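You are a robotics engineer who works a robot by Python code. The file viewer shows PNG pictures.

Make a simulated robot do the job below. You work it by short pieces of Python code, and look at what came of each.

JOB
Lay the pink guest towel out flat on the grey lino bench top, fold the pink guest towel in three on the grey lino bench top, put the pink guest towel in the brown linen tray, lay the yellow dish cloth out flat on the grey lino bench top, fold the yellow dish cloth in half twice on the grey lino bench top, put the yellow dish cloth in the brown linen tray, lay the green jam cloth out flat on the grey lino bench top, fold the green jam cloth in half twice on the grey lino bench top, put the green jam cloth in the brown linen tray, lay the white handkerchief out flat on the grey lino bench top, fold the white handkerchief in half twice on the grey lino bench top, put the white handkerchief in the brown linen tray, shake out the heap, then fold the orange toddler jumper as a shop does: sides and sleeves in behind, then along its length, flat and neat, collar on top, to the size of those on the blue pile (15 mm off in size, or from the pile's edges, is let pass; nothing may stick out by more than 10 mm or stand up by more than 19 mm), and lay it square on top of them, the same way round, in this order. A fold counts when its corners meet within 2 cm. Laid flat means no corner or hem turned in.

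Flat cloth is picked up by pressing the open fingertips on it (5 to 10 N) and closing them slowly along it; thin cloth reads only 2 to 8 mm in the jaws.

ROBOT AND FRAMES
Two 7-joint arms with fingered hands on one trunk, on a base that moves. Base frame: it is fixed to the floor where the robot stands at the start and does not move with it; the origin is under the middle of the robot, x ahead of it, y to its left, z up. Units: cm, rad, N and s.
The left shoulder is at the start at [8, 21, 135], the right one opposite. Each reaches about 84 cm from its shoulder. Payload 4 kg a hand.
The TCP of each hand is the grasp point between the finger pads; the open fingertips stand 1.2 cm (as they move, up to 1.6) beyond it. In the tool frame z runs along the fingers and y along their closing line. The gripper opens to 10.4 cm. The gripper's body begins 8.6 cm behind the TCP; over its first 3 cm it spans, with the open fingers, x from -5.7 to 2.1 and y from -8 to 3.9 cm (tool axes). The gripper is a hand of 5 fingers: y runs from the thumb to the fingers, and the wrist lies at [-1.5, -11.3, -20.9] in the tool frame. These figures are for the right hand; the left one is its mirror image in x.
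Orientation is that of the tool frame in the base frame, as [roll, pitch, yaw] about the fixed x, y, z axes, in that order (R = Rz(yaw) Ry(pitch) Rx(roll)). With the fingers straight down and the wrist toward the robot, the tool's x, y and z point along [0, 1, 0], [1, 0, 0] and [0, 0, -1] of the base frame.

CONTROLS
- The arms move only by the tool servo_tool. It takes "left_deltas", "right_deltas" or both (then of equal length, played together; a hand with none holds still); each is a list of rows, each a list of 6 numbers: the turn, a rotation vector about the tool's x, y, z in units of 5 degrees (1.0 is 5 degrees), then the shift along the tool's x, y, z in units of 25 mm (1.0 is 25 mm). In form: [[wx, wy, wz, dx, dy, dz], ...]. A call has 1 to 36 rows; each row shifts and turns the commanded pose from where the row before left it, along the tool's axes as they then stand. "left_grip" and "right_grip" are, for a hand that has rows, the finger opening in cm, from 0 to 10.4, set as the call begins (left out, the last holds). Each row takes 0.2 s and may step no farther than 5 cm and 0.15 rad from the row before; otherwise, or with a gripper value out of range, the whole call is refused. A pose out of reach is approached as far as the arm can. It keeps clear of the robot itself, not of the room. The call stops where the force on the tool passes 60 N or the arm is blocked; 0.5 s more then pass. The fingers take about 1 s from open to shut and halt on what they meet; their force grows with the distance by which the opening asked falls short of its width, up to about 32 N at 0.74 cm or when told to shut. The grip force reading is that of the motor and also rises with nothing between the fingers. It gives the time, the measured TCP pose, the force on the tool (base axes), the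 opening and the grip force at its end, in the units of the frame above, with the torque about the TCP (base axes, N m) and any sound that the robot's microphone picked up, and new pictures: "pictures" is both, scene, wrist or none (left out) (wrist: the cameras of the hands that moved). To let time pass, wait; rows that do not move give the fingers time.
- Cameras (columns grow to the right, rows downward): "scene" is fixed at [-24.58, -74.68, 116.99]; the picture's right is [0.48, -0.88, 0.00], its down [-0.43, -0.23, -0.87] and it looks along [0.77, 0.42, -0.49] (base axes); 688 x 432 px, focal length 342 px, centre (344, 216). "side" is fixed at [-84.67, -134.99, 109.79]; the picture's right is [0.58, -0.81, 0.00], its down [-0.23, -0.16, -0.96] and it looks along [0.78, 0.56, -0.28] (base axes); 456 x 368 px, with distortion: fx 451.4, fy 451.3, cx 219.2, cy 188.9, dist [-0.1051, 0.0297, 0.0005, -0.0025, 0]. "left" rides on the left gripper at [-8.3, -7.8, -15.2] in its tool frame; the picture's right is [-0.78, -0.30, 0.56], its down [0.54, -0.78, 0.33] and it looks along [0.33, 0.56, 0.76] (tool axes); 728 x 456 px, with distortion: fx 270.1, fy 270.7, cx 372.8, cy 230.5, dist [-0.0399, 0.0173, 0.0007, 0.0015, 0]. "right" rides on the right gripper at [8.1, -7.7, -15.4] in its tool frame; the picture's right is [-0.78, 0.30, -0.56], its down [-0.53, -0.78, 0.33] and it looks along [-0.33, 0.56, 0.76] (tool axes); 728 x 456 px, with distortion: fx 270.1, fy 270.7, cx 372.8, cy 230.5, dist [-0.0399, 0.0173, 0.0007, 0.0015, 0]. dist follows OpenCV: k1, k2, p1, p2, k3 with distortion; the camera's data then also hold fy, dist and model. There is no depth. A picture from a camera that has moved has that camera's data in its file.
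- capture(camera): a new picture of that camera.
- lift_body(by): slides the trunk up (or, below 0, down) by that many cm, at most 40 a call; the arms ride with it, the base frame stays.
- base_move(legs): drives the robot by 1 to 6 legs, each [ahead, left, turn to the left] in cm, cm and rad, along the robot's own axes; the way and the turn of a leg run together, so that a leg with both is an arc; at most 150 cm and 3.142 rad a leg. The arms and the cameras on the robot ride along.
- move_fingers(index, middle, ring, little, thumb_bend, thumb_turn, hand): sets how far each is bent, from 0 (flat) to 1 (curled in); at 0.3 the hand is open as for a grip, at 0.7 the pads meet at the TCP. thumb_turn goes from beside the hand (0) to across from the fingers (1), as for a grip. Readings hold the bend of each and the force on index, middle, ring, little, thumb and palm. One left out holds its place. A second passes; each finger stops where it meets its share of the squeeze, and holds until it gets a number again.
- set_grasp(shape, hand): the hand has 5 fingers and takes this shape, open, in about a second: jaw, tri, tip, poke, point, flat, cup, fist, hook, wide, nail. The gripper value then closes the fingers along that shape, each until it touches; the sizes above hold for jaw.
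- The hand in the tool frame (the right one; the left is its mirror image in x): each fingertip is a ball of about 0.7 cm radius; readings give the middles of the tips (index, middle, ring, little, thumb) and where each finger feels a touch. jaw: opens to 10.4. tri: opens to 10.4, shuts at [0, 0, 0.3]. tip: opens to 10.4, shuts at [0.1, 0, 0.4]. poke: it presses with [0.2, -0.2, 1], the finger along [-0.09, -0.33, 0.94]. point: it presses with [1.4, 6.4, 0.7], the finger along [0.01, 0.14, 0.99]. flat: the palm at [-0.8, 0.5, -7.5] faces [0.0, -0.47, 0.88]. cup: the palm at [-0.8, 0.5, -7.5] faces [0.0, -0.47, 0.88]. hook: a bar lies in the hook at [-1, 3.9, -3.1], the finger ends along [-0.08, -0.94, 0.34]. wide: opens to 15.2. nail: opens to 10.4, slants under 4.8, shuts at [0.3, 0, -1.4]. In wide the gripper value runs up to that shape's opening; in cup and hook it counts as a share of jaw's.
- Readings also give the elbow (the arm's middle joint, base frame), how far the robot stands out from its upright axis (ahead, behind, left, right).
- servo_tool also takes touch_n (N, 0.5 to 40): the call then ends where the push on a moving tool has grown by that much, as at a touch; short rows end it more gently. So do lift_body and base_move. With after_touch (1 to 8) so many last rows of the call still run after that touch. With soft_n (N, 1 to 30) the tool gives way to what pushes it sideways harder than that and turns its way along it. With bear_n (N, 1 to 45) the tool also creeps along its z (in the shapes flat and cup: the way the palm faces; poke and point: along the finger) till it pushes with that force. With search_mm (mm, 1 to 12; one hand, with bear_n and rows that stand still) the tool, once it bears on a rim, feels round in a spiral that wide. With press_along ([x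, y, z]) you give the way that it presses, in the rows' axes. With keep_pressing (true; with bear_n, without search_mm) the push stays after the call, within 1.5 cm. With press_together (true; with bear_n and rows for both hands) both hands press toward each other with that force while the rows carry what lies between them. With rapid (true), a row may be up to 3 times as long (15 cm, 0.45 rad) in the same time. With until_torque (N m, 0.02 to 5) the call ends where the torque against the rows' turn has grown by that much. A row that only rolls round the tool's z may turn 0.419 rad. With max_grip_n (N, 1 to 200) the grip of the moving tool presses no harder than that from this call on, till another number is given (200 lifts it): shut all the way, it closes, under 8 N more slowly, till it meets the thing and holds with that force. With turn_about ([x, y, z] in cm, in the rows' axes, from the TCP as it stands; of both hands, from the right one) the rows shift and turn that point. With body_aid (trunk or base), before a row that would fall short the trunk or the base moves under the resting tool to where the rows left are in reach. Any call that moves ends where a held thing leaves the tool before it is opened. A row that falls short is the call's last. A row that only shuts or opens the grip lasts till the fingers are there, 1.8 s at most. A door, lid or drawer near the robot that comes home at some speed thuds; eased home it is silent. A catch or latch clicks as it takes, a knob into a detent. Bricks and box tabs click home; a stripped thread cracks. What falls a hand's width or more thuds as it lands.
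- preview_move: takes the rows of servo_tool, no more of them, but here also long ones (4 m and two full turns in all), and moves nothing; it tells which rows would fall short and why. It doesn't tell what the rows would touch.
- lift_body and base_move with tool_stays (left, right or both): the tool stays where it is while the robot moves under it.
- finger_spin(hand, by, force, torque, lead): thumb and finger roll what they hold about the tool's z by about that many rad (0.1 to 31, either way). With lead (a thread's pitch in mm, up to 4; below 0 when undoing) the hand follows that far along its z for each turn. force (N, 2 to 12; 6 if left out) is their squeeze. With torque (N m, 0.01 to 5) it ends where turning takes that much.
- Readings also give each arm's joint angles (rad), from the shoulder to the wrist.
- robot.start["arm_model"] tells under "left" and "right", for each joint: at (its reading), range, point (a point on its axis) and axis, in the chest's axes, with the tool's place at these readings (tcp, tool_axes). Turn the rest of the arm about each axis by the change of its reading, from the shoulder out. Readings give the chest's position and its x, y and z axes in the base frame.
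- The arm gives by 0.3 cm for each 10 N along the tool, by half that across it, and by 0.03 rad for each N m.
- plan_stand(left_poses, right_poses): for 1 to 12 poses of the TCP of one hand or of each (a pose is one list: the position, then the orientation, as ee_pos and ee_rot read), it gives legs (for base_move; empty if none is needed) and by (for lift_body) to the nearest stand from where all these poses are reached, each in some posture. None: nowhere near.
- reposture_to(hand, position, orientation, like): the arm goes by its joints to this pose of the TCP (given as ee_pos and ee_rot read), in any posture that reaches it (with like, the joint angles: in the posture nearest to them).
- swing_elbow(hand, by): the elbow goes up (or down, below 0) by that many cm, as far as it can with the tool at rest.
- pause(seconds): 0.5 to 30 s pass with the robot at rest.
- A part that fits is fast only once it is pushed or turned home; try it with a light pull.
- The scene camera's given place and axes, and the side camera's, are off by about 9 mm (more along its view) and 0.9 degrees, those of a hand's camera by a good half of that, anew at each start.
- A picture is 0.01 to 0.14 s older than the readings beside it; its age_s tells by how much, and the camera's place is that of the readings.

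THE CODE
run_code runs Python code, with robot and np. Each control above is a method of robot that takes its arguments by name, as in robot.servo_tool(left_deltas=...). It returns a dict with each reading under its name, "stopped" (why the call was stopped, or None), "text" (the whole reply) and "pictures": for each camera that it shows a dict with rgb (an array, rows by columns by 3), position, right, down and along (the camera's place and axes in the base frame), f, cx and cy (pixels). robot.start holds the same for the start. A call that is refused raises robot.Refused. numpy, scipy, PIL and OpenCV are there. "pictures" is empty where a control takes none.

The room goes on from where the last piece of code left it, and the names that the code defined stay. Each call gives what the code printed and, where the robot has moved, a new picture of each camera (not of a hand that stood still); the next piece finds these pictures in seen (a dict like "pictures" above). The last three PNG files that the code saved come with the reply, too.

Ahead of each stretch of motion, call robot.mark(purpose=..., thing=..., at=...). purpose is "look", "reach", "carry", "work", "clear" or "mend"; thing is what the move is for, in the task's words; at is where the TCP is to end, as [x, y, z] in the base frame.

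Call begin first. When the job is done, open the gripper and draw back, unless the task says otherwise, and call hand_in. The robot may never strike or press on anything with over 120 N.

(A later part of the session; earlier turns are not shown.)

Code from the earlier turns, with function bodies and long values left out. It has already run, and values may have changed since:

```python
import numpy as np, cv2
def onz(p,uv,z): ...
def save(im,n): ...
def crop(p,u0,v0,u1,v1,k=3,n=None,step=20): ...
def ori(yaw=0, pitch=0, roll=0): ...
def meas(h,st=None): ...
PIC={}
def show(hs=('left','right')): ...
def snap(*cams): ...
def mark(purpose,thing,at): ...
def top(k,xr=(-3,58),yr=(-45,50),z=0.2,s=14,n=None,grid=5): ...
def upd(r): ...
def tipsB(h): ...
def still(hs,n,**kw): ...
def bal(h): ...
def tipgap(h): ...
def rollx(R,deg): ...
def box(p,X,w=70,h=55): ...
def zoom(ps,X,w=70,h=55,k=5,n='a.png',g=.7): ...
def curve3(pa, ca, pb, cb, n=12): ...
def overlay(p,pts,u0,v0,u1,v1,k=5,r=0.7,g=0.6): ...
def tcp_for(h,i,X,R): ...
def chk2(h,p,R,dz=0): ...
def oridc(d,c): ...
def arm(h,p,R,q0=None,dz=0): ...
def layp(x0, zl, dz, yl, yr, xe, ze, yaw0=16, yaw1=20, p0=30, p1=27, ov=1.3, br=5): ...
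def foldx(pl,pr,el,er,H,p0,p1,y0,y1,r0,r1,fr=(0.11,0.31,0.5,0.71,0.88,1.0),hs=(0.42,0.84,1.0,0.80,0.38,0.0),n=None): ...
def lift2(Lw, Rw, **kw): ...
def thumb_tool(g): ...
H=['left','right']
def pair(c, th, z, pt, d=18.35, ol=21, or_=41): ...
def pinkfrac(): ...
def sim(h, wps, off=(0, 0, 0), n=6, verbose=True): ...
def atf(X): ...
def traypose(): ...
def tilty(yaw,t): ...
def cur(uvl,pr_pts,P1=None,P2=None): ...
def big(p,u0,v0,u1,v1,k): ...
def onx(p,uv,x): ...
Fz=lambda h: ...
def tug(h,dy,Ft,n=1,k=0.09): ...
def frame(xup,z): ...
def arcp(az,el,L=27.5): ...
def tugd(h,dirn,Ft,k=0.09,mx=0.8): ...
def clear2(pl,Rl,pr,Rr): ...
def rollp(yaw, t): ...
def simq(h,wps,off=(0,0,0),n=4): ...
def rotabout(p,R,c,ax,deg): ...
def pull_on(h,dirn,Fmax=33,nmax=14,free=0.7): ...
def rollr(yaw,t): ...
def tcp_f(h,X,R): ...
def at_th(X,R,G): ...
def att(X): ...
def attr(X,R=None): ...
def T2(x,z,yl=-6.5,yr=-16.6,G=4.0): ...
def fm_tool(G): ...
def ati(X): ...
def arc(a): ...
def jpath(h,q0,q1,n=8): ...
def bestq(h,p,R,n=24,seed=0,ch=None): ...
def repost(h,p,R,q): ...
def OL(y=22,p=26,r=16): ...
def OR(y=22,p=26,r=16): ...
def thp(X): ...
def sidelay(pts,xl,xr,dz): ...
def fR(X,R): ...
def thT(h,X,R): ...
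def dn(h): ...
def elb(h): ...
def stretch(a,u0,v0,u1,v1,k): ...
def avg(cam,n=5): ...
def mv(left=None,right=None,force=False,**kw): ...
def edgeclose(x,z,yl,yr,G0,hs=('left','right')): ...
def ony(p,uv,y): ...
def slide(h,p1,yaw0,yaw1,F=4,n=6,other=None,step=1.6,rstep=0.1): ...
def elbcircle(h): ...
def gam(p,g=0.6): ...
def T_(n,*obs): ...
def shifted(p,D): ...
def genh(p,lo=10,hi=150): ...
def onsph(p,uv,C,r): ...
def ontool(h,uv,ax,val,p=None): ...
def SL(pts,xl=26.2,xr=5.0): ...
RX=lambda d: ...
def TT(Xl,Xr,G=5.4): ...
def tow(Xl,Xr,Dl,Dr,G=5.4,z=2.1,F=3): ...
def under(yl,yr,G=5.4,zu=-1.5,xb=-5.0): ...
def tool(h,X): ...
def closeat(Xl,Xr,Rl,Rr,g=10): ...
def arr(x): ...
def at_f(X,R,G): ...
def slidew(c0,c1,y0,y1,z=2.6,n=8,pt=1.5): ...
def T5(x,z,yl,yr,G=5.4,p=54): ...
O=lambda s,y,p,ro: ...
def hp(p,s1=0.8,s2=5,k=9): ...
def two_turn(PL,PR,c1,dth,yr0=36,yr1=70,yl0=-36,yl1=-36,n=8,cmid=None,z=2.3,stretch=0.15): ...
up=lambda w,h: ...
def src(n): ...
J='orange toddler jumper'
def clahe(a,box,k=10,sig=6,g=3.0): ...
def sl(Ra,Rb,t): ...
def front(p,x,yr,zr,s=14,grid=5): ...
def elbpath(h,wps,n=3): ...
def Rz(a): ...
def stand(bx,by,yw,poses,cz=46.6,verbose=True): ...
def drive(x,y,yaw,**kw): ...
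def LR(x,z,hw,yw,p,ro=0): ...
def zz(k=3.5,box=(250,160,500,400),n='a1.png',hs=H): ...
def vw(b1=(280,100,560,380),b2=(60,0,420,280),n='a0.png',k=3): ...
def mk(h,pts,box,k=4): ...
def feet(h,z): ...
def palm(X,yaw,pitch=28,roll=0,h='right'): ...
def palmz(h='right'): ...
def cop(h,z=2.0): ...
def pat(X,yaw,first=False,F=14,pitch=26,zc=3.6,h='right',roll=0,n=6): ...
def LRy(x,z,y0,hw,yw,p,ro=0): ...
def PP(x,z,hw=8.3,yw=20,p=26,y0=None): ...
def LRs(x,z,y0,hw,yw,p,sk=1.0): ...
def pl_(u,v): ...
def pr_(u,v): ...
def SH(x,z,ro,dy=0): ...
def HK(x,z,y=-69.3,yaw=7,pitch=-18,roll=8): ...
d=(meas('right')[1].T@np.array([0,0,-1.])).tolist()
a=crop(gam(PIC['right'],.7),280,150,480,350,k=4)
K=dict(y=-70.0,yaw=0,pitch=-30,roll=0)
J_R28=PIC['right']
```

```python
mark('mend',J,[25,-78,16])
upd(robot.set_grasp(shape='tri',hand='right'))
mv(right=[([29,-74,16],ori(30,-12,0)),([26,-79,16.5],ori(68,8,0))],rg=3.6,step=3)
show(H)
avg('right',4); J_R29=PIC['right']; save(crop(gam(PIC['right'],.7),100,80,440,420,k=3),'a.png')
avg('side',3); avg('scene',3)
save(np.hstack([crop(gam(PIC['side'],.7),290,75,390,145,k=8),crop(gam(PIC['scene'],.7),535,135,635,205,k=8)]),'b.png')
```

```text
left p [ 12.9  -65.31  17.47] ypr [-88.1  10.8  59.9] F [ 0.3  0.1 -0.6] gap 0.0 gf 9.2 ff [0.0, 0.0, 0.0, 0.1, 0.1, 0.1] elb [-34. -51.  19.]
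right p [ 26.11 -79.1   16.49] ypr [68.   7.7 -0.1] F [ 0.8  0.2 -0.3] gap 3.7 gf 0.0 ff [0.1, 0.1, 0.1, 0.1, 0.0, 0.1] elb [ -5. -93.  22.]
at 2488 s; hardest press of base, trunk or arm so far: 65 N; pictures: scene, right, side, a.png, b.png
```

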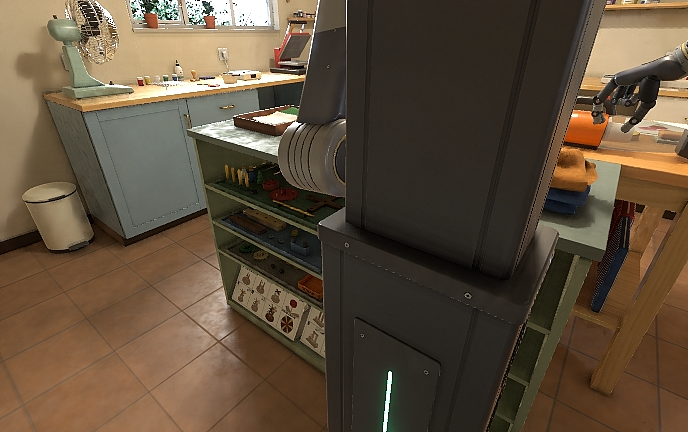

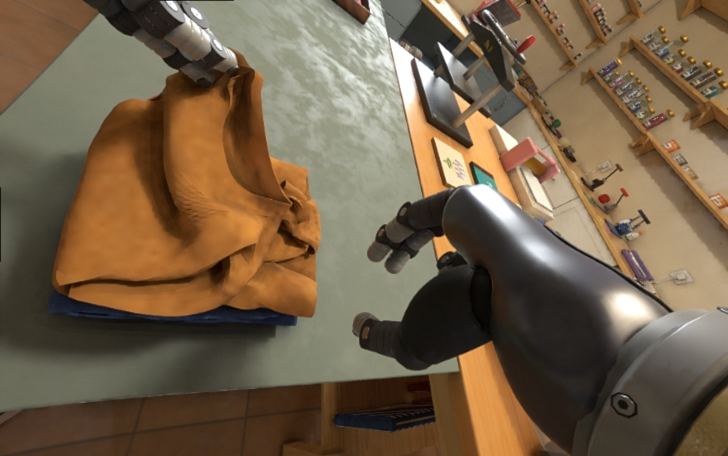

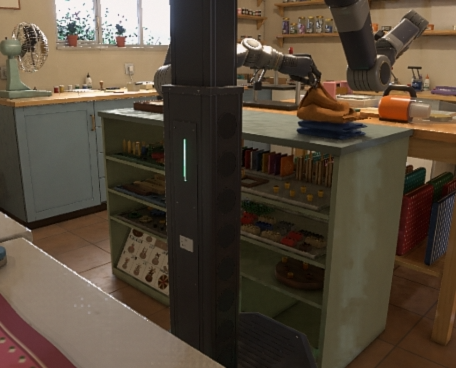

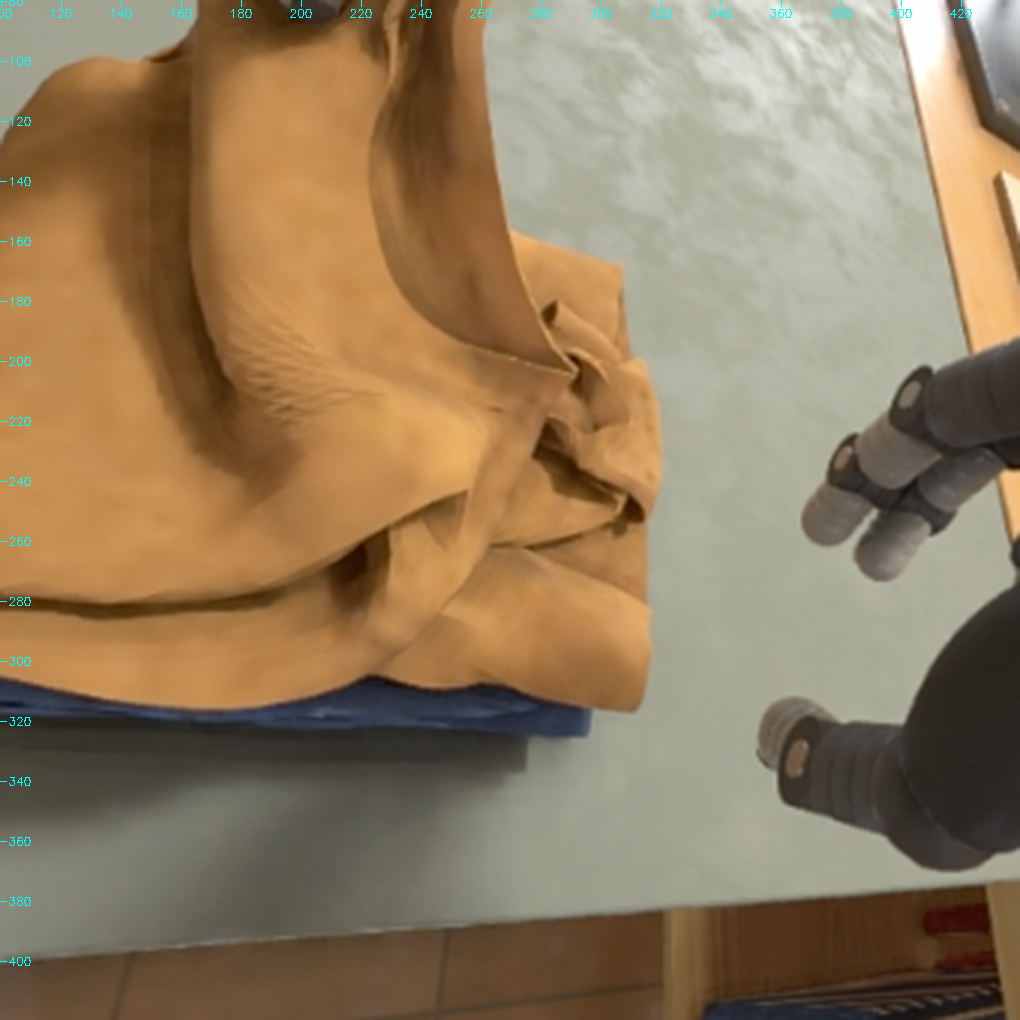

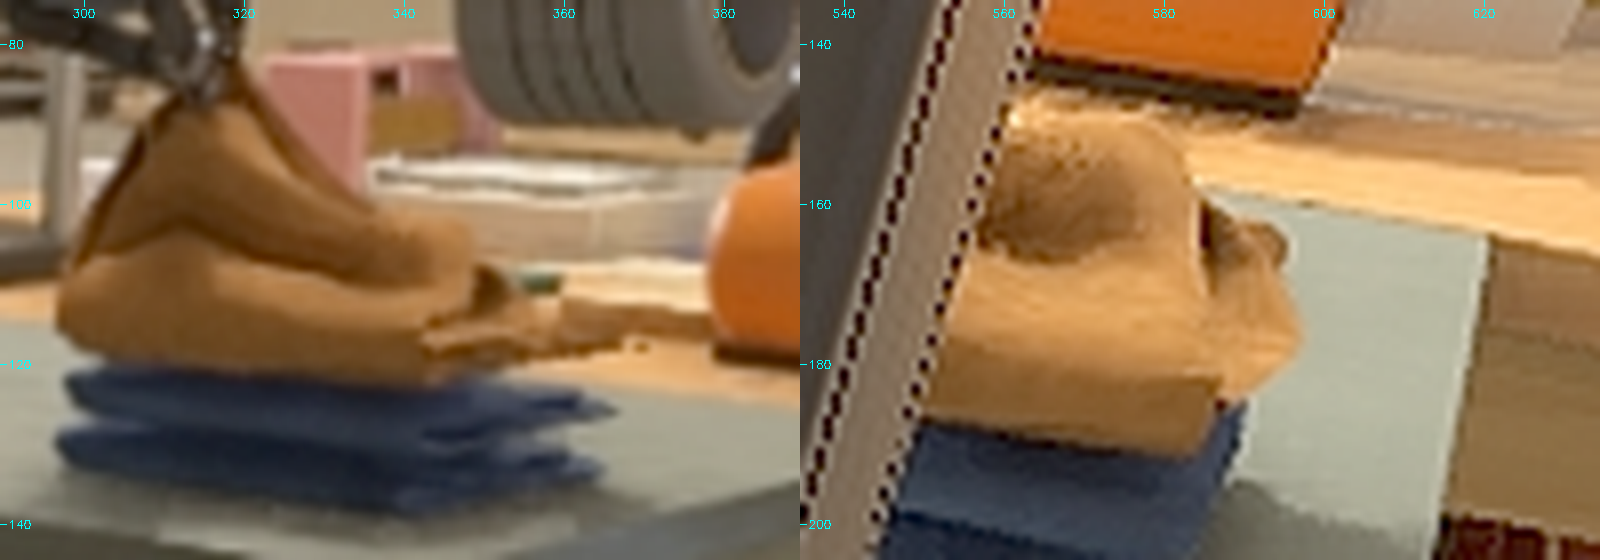

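```python
T_('Rcollar',(J_R29,(291,204)),(J_R28,(341,390)))
T_('hemL',(J_R29,(307,168.5)),(J_R28,(251,268.5)))
T_('hemR',(J_R29,(313,316.5)),(J_R28,(422,350)))
T_('flapR',(J_R29,(316.5,282)),(J_R28,(398,328)))
T_('noseL',(J_R29,(313,199.5)),(J_R28,(308.5,294)))
T_('noseR',(J_R29,(316,250)),(J_R28,(373.5,324)))
T_('lip',(J_R29,(290,197)),(J_R28,(320,343)))
print('seam',[onz(J_R29,(270,240),z).round(1) for z in (8.5,9.5,10.5)])
print('bump',[onz(J_R29,(255,230),z).round(1) for z in (10,11,12)])
print('blueR',[onz(J_R29,(296,325),z).round(1) for z in (4,5,6)])
save(np.hstack([top(gam(J_R29,.7),(4,32),(-84,-56),z=7,s=24),top(gam(J_R29,.7),(4,32),(-84,-56),z=11,s=24)]),'a.png')
```

```text
Rcollar [ 21.3 -70.9  11.5] [0.06, 0.06]
hemL [ 24.6 -61.5   6.7] [0.05, 0.05]
hemR [ 25.5 -79.1   6.9] [0.19, 0.19]
flapR [ 26.1 -75.7   6.5] [0.09, 0.09]
noseL [ 25.2 -66.3   7.3] [0.12, 0.12]
noseR [ 25.6 -72.7   7.5] [0.09, 0.09]
lip [ 22.3 -68.5   9. ] [0.34, 0.34]
seam [array([ 20.7, -73.2,   8.5]), array([ 20.4, -73.7,   9.5]), array([ 20.1, -74.2,  10.5])]
bump [array([ 19. , -73.4,  10. ]), array([ 18.8, -73.9,  11. ]), array([ 18.6, -74.5,  12. ])]
blueR [array([ 25.2, -79.4,   4. ]), array([ 24.8, -79.7,   5. ]), array([ 24.4, -79.9,   6. ])]
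at 2488 s; hardest press of base, trunk or arm so far: 65 N; pictures: a.png
```

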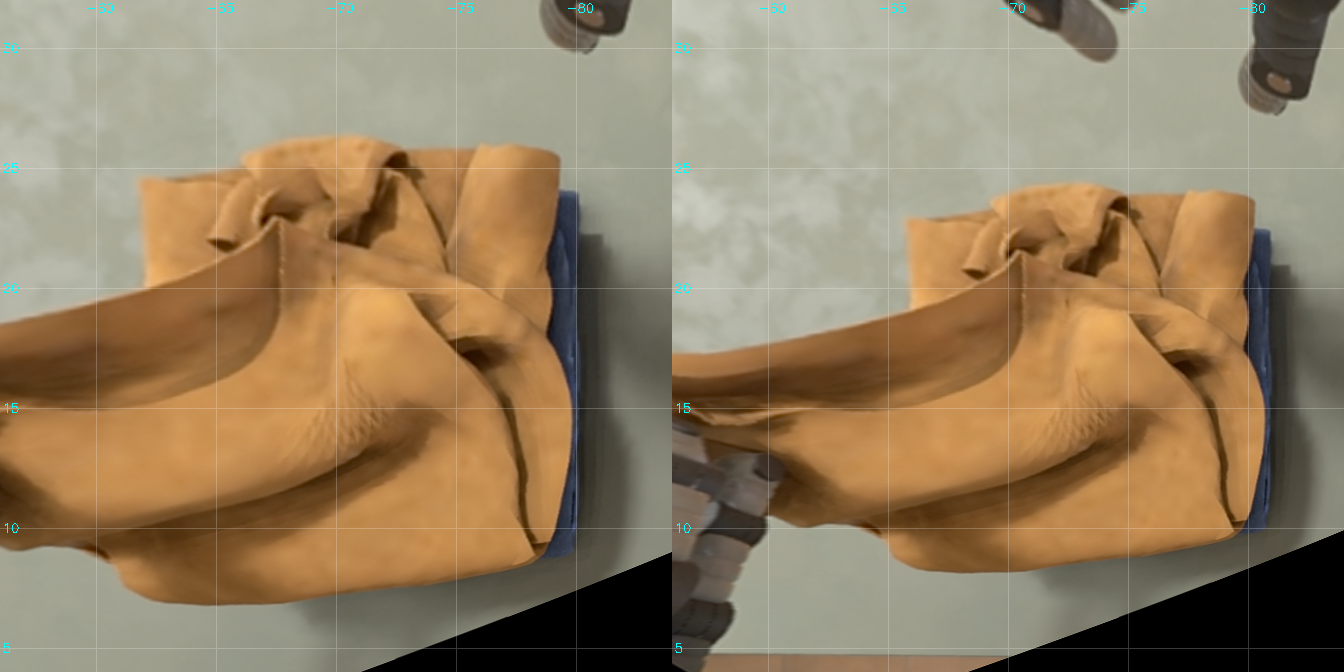

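```python
Rr_=ori(90,17,-8); PR=np.array([19.1,-74.0,10.3])
mark('mend',J,PR)
mv(right=[(PR+[.8,-1.5,4],ori(86,15,-6)),(PR,Rr_)],rg=4.0,step=2,force=True)
show(['right']); print(tipsB('right')[[0,1,4]].round(2))
snap('right'); b0=crop(gam(PIC['right'],.65),250,180,450,380,k=4)
mv(right=[(PR,Rr_)],rg=0,step=0.5,max_grip_n=9,hold=9,ease=False,force=True)
show(['right']); print(tipgap('right'))
snap('right'); b=crop(gam(PIC['right'],.65),250,180,450,380,k=4)
save(np.hstack([b0,b]),'a.png')
```

```text
right p [ 18.95 -73.89  10.35] ypr [90.1 17.1 -8. ] F [ 0.2  0.2 -0.2] gap 4.02 gf 0.0 ff [0.0, 0.0, 0.1, 0.0, 0.0, 0.0] elb [-11. -92.  18.]
[[ 18.11 -71.17  10.65]
 [ 19.82 -71.23  10.88]
 [ 19.05 -76.47   9.22]]
right p [ 19.22 -74.09  10.42] ypr [90.  17.1 -7.9] F [-0.1 -0.1  0.8] gap 0.0 gf 9.3 ff [0.0, 0.0, 0.1, 0.1, 0.1, 0.1] elb [-11. -92.  19.]
[0.68, 0.69]
at 2493 s; hardest press of base, trunk or arm so far: 65 N; pictures: scene, right, side, a.png
```

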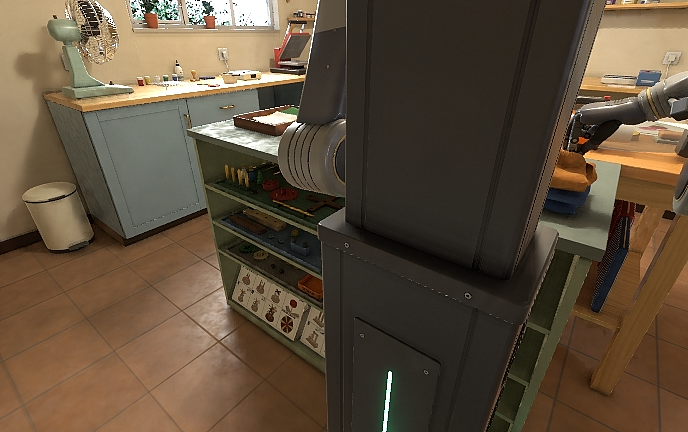

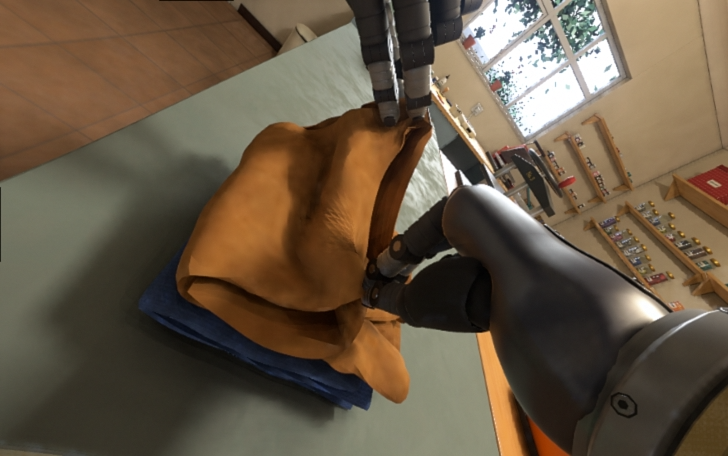

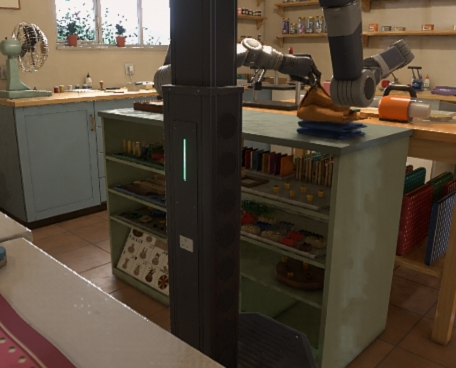

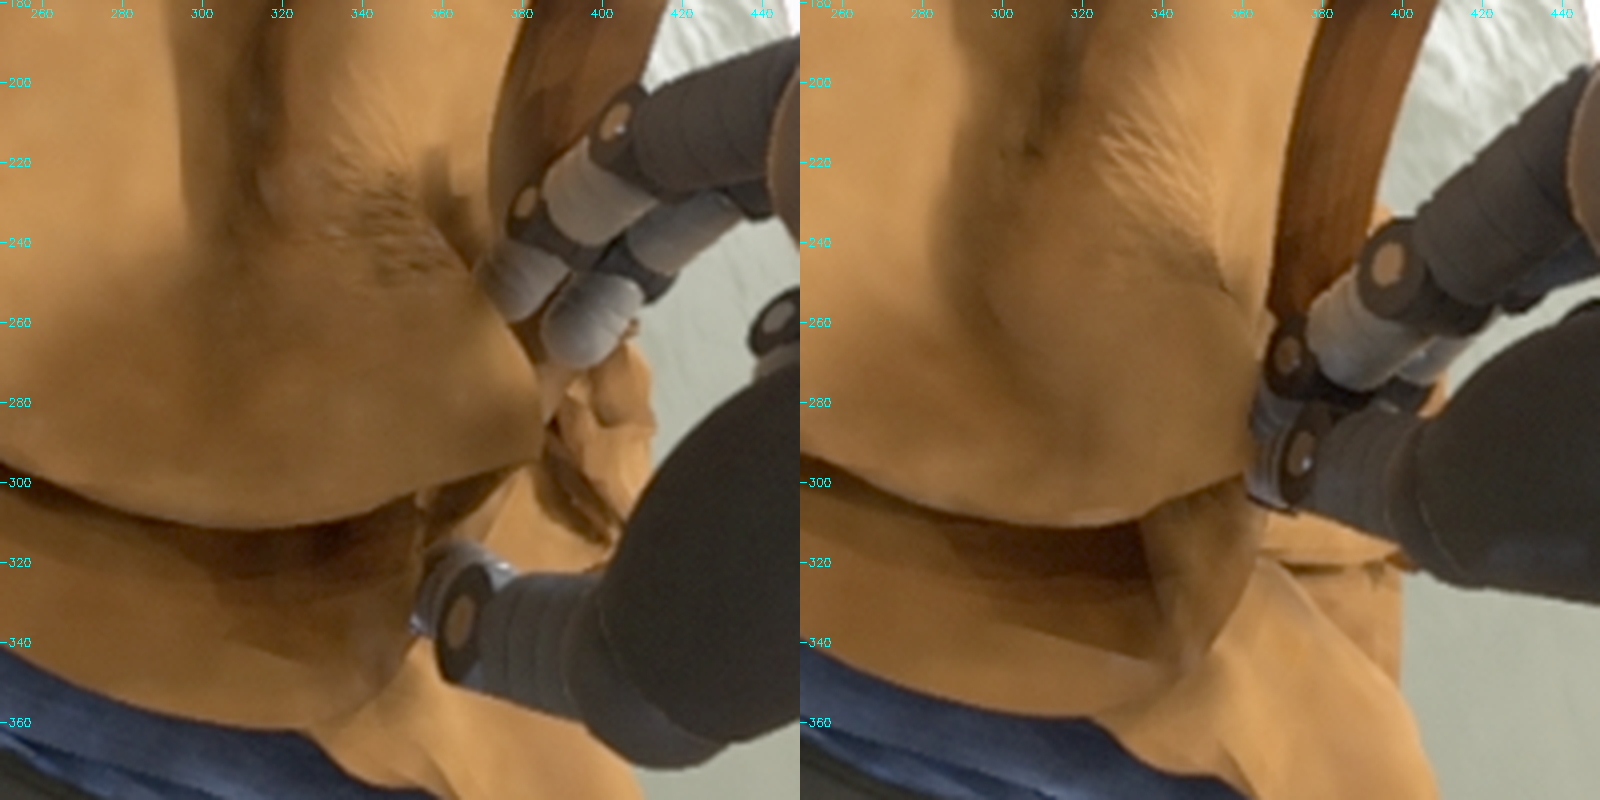

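```python
mv(right=[(PR+[1.0,-.8,1.4],Rr_)],step=0.6,force=True)
show(['right']); print(tipgap('right'))
avg('right',3); save(crop(gam(PIC['right'],.65),250,160,470,380,k=5),'a.png')
```

```text
right p [ 20.09 -74.87  11.63] ypr [90.  17.1 -7.9] F [ 0.3 -0.2  0.1] gap 0.0 gf 9.5 ff [0.1, 0.1, 0.0, 0.1, 0.0, 0.0] elb [-10. -92.  19.]
[0.47, 0.56]
at 2496 s; hardest press of base, trunk or arm so far: 65 N; pictures: scene, right, side, a.png
```

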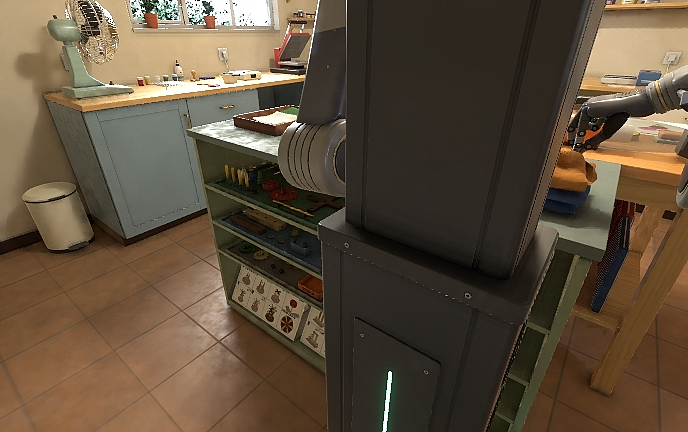

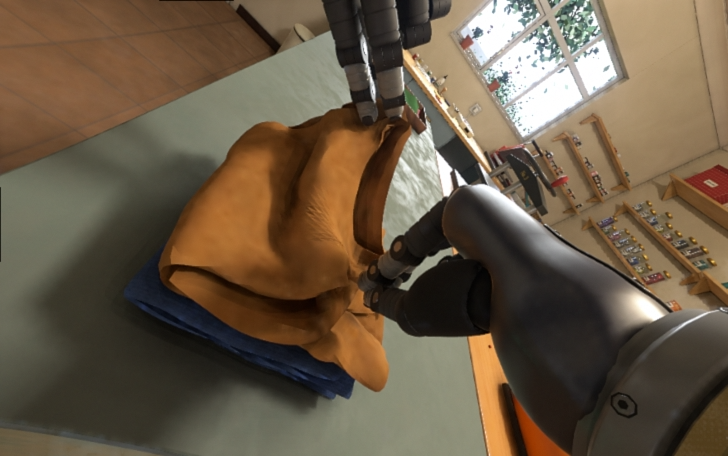

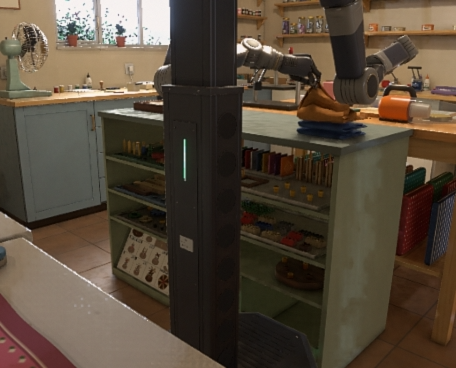

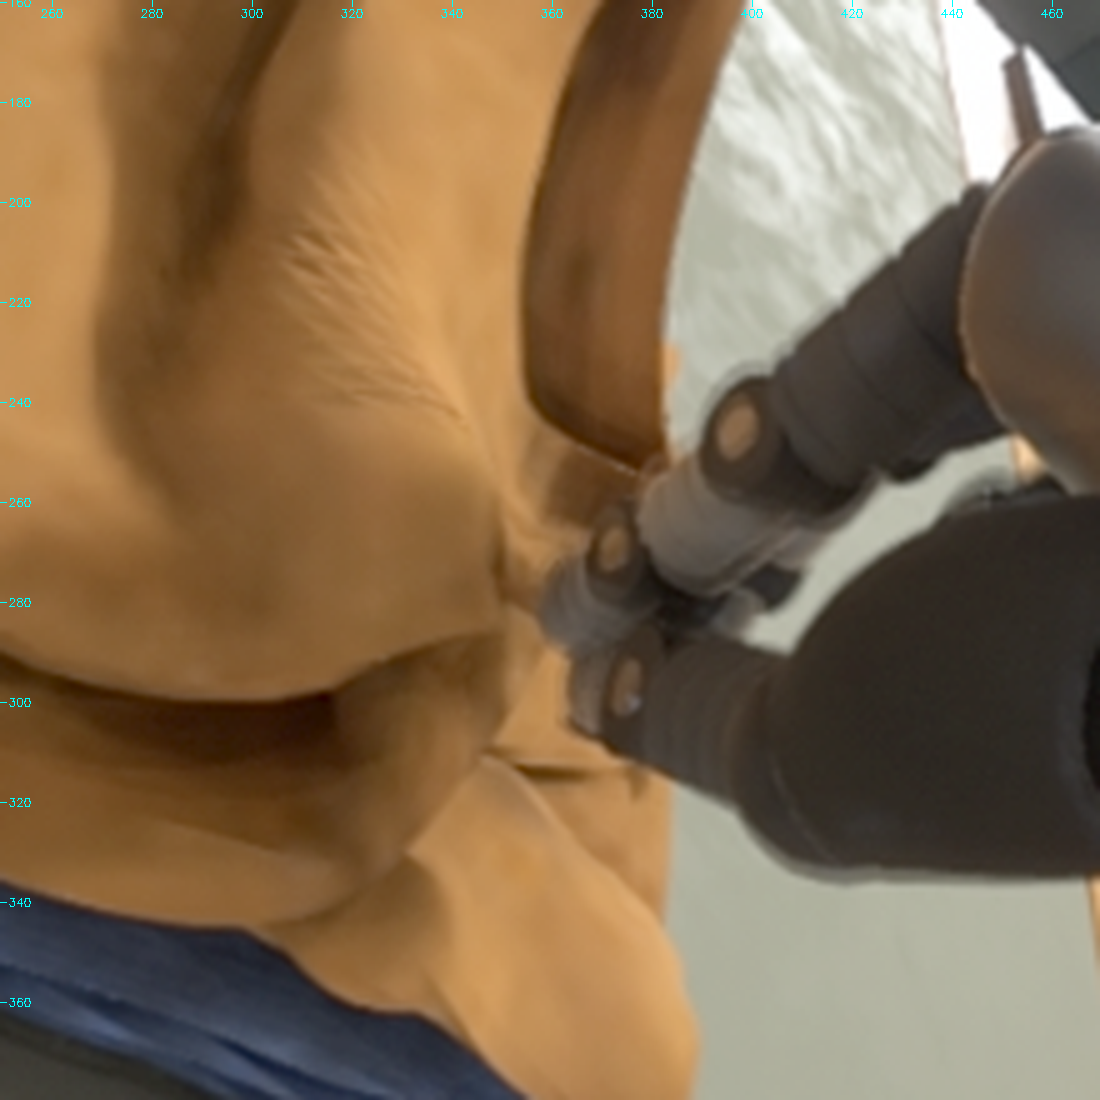

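```python
J_R30=PIC['right']
Rr_=ori(15,-20,0)
mark('mend',J,[21,-72.4,14.8])
mv(right=[([22,-75,14.5],ori(70,5,-5)),([21.6,-72.6,15.2],Rr_)],rg=3.8,step=2,force=True)
show(['right']); print(tipsB('right')[[0,1,4]].round(2))
avg('right',3); J_R31=PIC['right']; save(crop(gam(PIC['right'],.65),250,160,470,380,k=5),'a.png')
```

```text
right p [ 21.56 -72.5   15.17] ypr [ 14.2 -20.   -0.2] F [-0.1 -0.6 -0.2] gap 3.72 gf 0.0 ff [0.0, 0.0, 0.1, 0.0, 0.0, 0.0] elb [ -4. -86.  22.]
[[ 23.62 -71.2   13.92]
 [ 24.03 -72.83  13.95]
 [ 19.04 -73.08  15.76]]
at 2500 s; hardest press of base, trunk or arm so far: 65 N; pictures: scene, right, side, a.png
```

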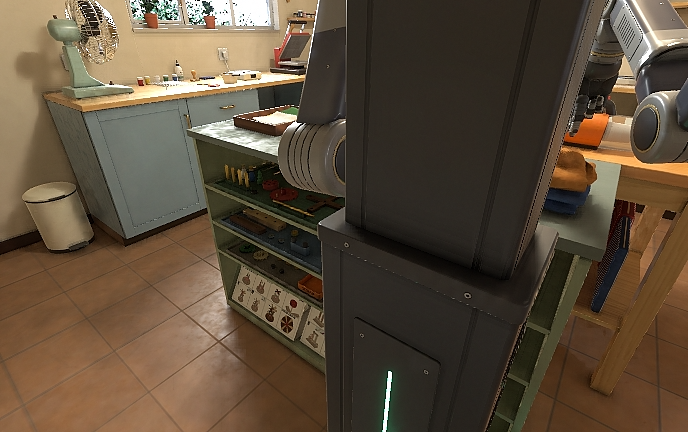

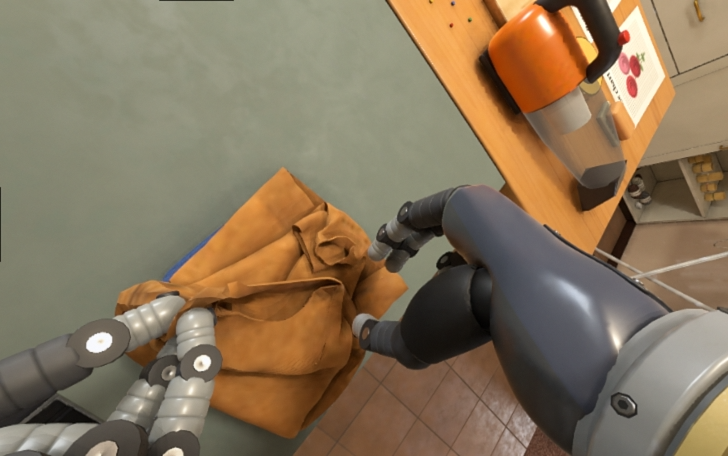

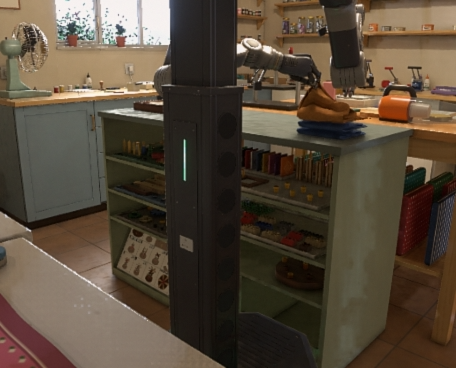

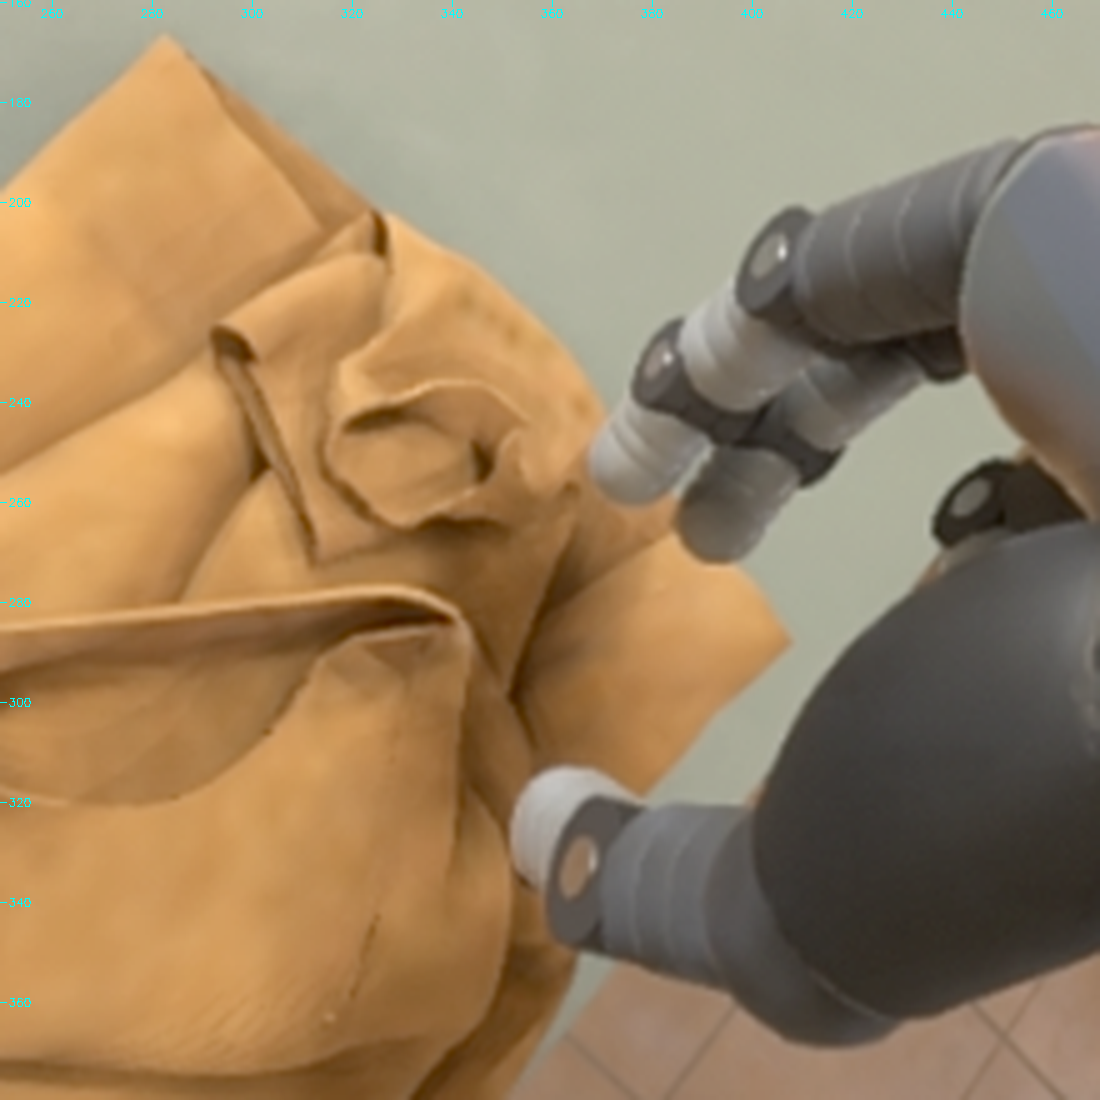

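```python
C=T_('Rcollar',(J_R31,(342,284)),(J_R30,(382,253)))
Rr_=ori(15,-20,0); PR=C+np.array([-.9,-.5,-.4]); print(PR)
mark('mend',J,PR)
mv(right=[(PR+[.5,0,1.5],Rr_),(PR,Rr_)],step=1.2,force=True)
show(['right']); print(tipsB('right')[[0,1,4]].round(2))
snap('right'); save(crop(gam(PIC['right'],.65),270,180,470,380,k=5),'a.png')
```

```text
Rcollar [ 20.2 -71.7  11.6] [0.12, 0.12]
[ 19.3202142  -72.20395964  11.15196603]
right p [ 19.28 -72.1   11.09] ypr [ 15.3 -20.2  -0.4] F [0.2 0.1 0.5] gap 3.72 gf 0.1 ff [0.0, 0.0, 0.0, 0.0, 0.0, 0.0] elb [ -7. -87.  20.]
[[ 21.31 -70.76   9.83]
 [ 21.75 -72.38   9.86]
 [ 16.77 -72.72  11.69]]
at 2502 s; hardest press of base, trunk or arm so far: 65 N; pictures: scene, right, side, a.png
```

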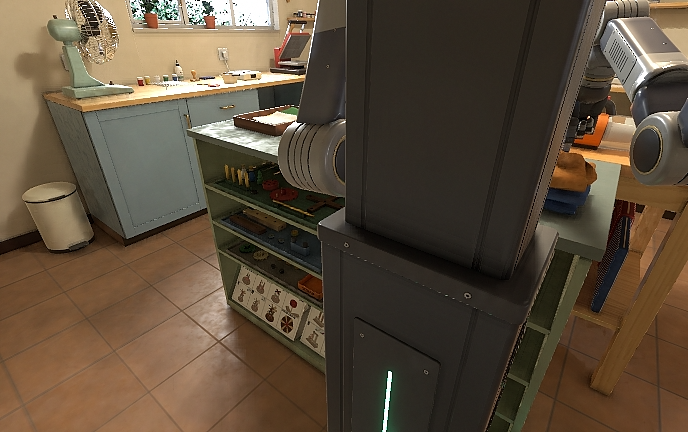

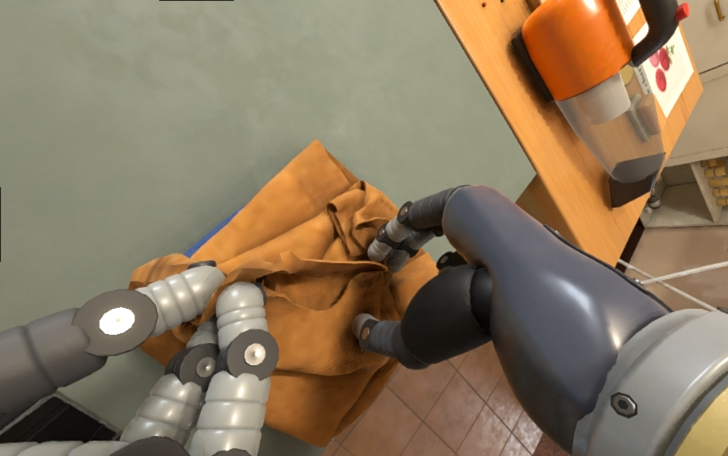

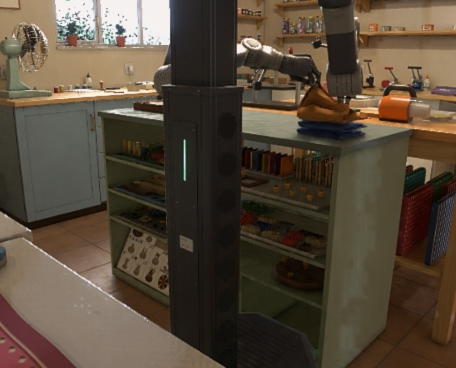

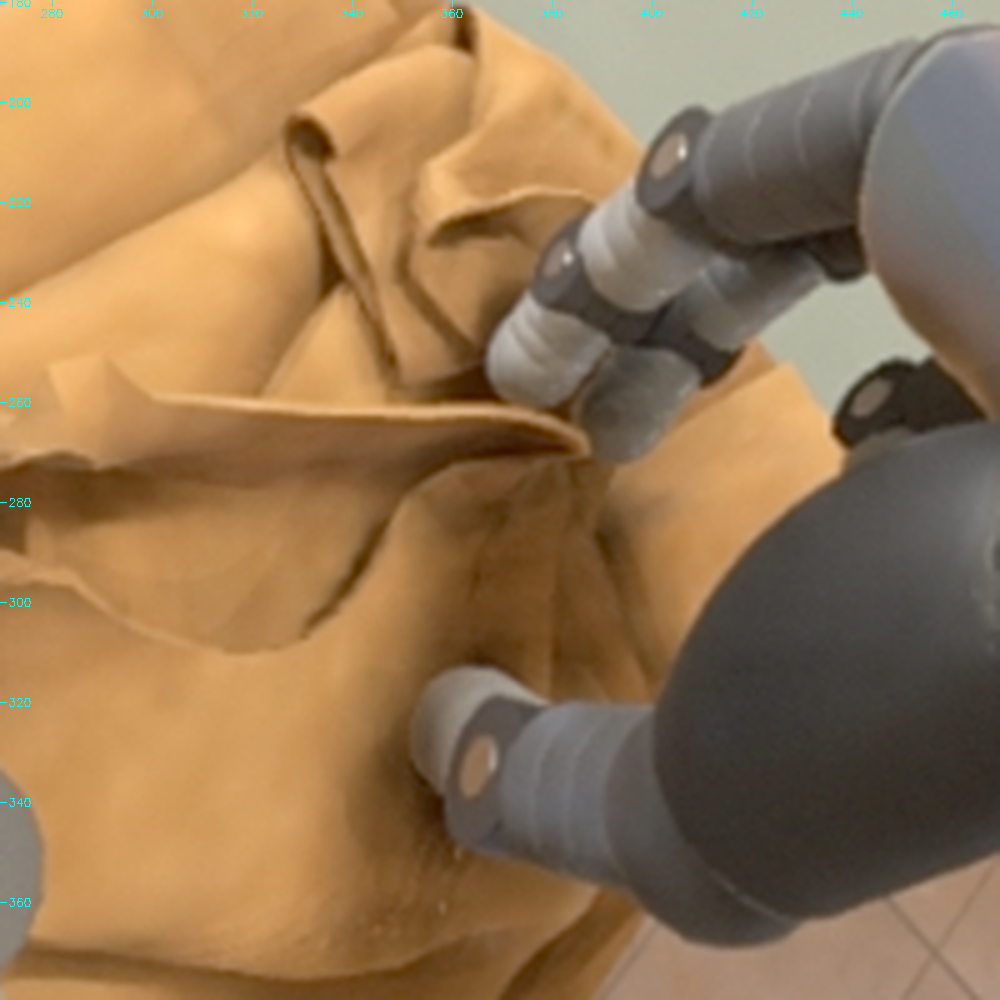

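```python
mv(right=[(PR+[0.2,0.2,0],Rr_)],rg=0,step=0.5,max_grip_n=9,hold=9,ease=False,force=True)
show(['right']); print(tipgap('right'))
avg('right',2); save(crop(gam(PIC['right'],.65),270,180,470,380,k=5),'a.png')
```

```text
right p [ 19.62 -72.02  11.23] ypr [ 15.  -19.9   0.4] F [-0.7 -0.3  0.3] gap 0.03 gf 8.8 ff [0.1, 0.0, 0.1, 0.0, 0.0, 0.0] elb [ -7. -87.  20.]
[0.81, 0.63]
at 2504 s; hardest press of base, trunk or arm so far: 65 N; pictures: scene, right, side, a.png
```

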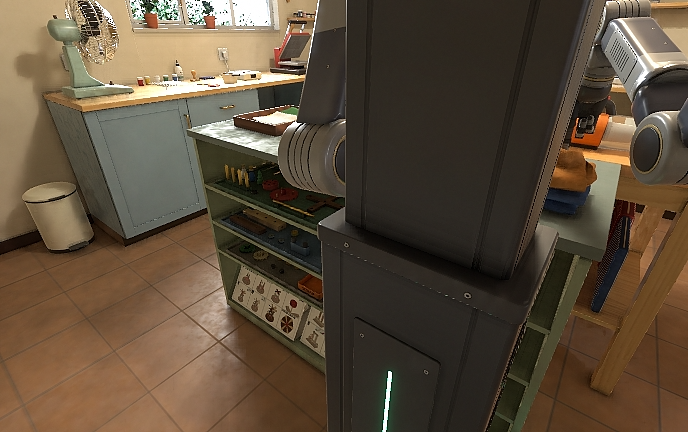

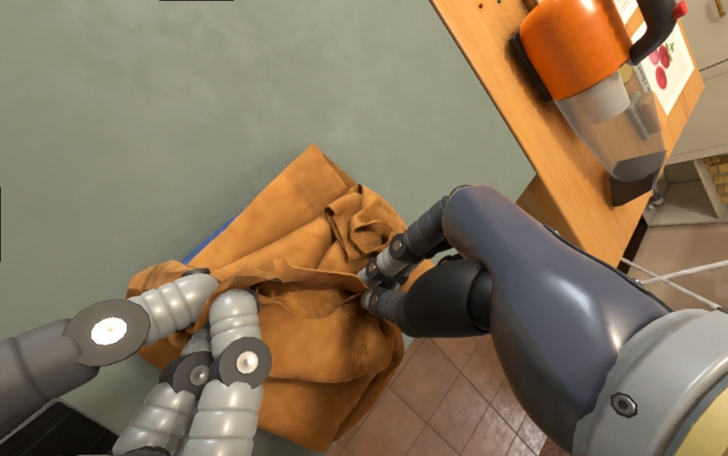

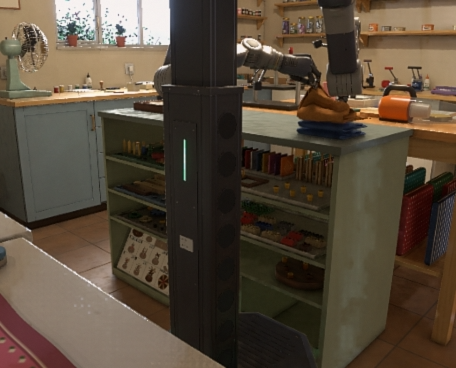

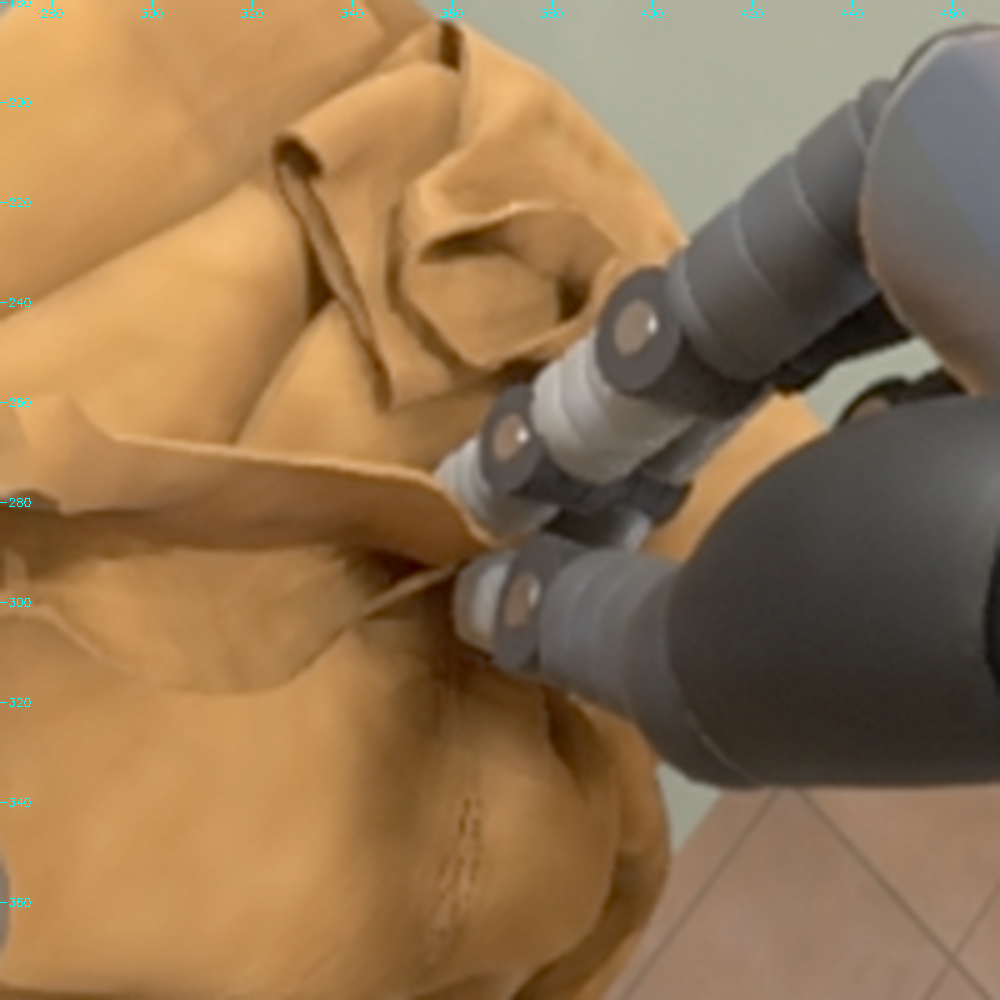

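```python
mark('mend',J,[24,-70.3,11])
mv(left=[([16.3,-65.2,15.4],ori(-88,13,42)),([19.9,-65.2,12.8],ori(-88,16,20))],right=[([21.3,-73.5,12.5],ori(13,-20,3)),([23.9,-74.7,11.6],ori(10,-22,7))],step=0.9,rstep=.08)
show(H); print({h:tipgap(h) for h in H})
avg('left',3); avg('right',3); save(np.hstack([crop(gam(PIC['left'],.65),300,100,640,420,k=3),crop(gam(PIC['right'],.65),160,136,480,456,k=3)]),'a.png')
avg('side',3); avg('scene',3)
save(np.hstack([crop(gam(PIC['side'],.7),290,75,390,145,k=8),crop(gam(PIC['scene'],.7),535,135,635,205,k=8)]),'b.png')
```

```text
left p [ 19.93 -65.25  12.84] ypr [-88.   15.9  19.8] F [ 0.1  0.3 -0.3] gap 0.0 gf 9.2 ff [0.0, 0.1, 0.0, 0.0, 0.0, 0.0] elb [-14. -45.  17.]
right p [ 23.91 -74.94  11.45] ypr [ 10.3 -21.8   7.1] F [-0.1 -0.4  0.4] gap 0.03 gf 9.2 ff [0.0, 0.0, 0.1, 0.0, 0.0, 0.0] elb [ -4. -87.  22.]
{'left': [1.25, 1.34], 'right': [0.81, 0.63]}
at 2507 s; hardest press of base, trunk or arm so far: 65 N; pictures: scene, right, left, side, a.png, b.png
```

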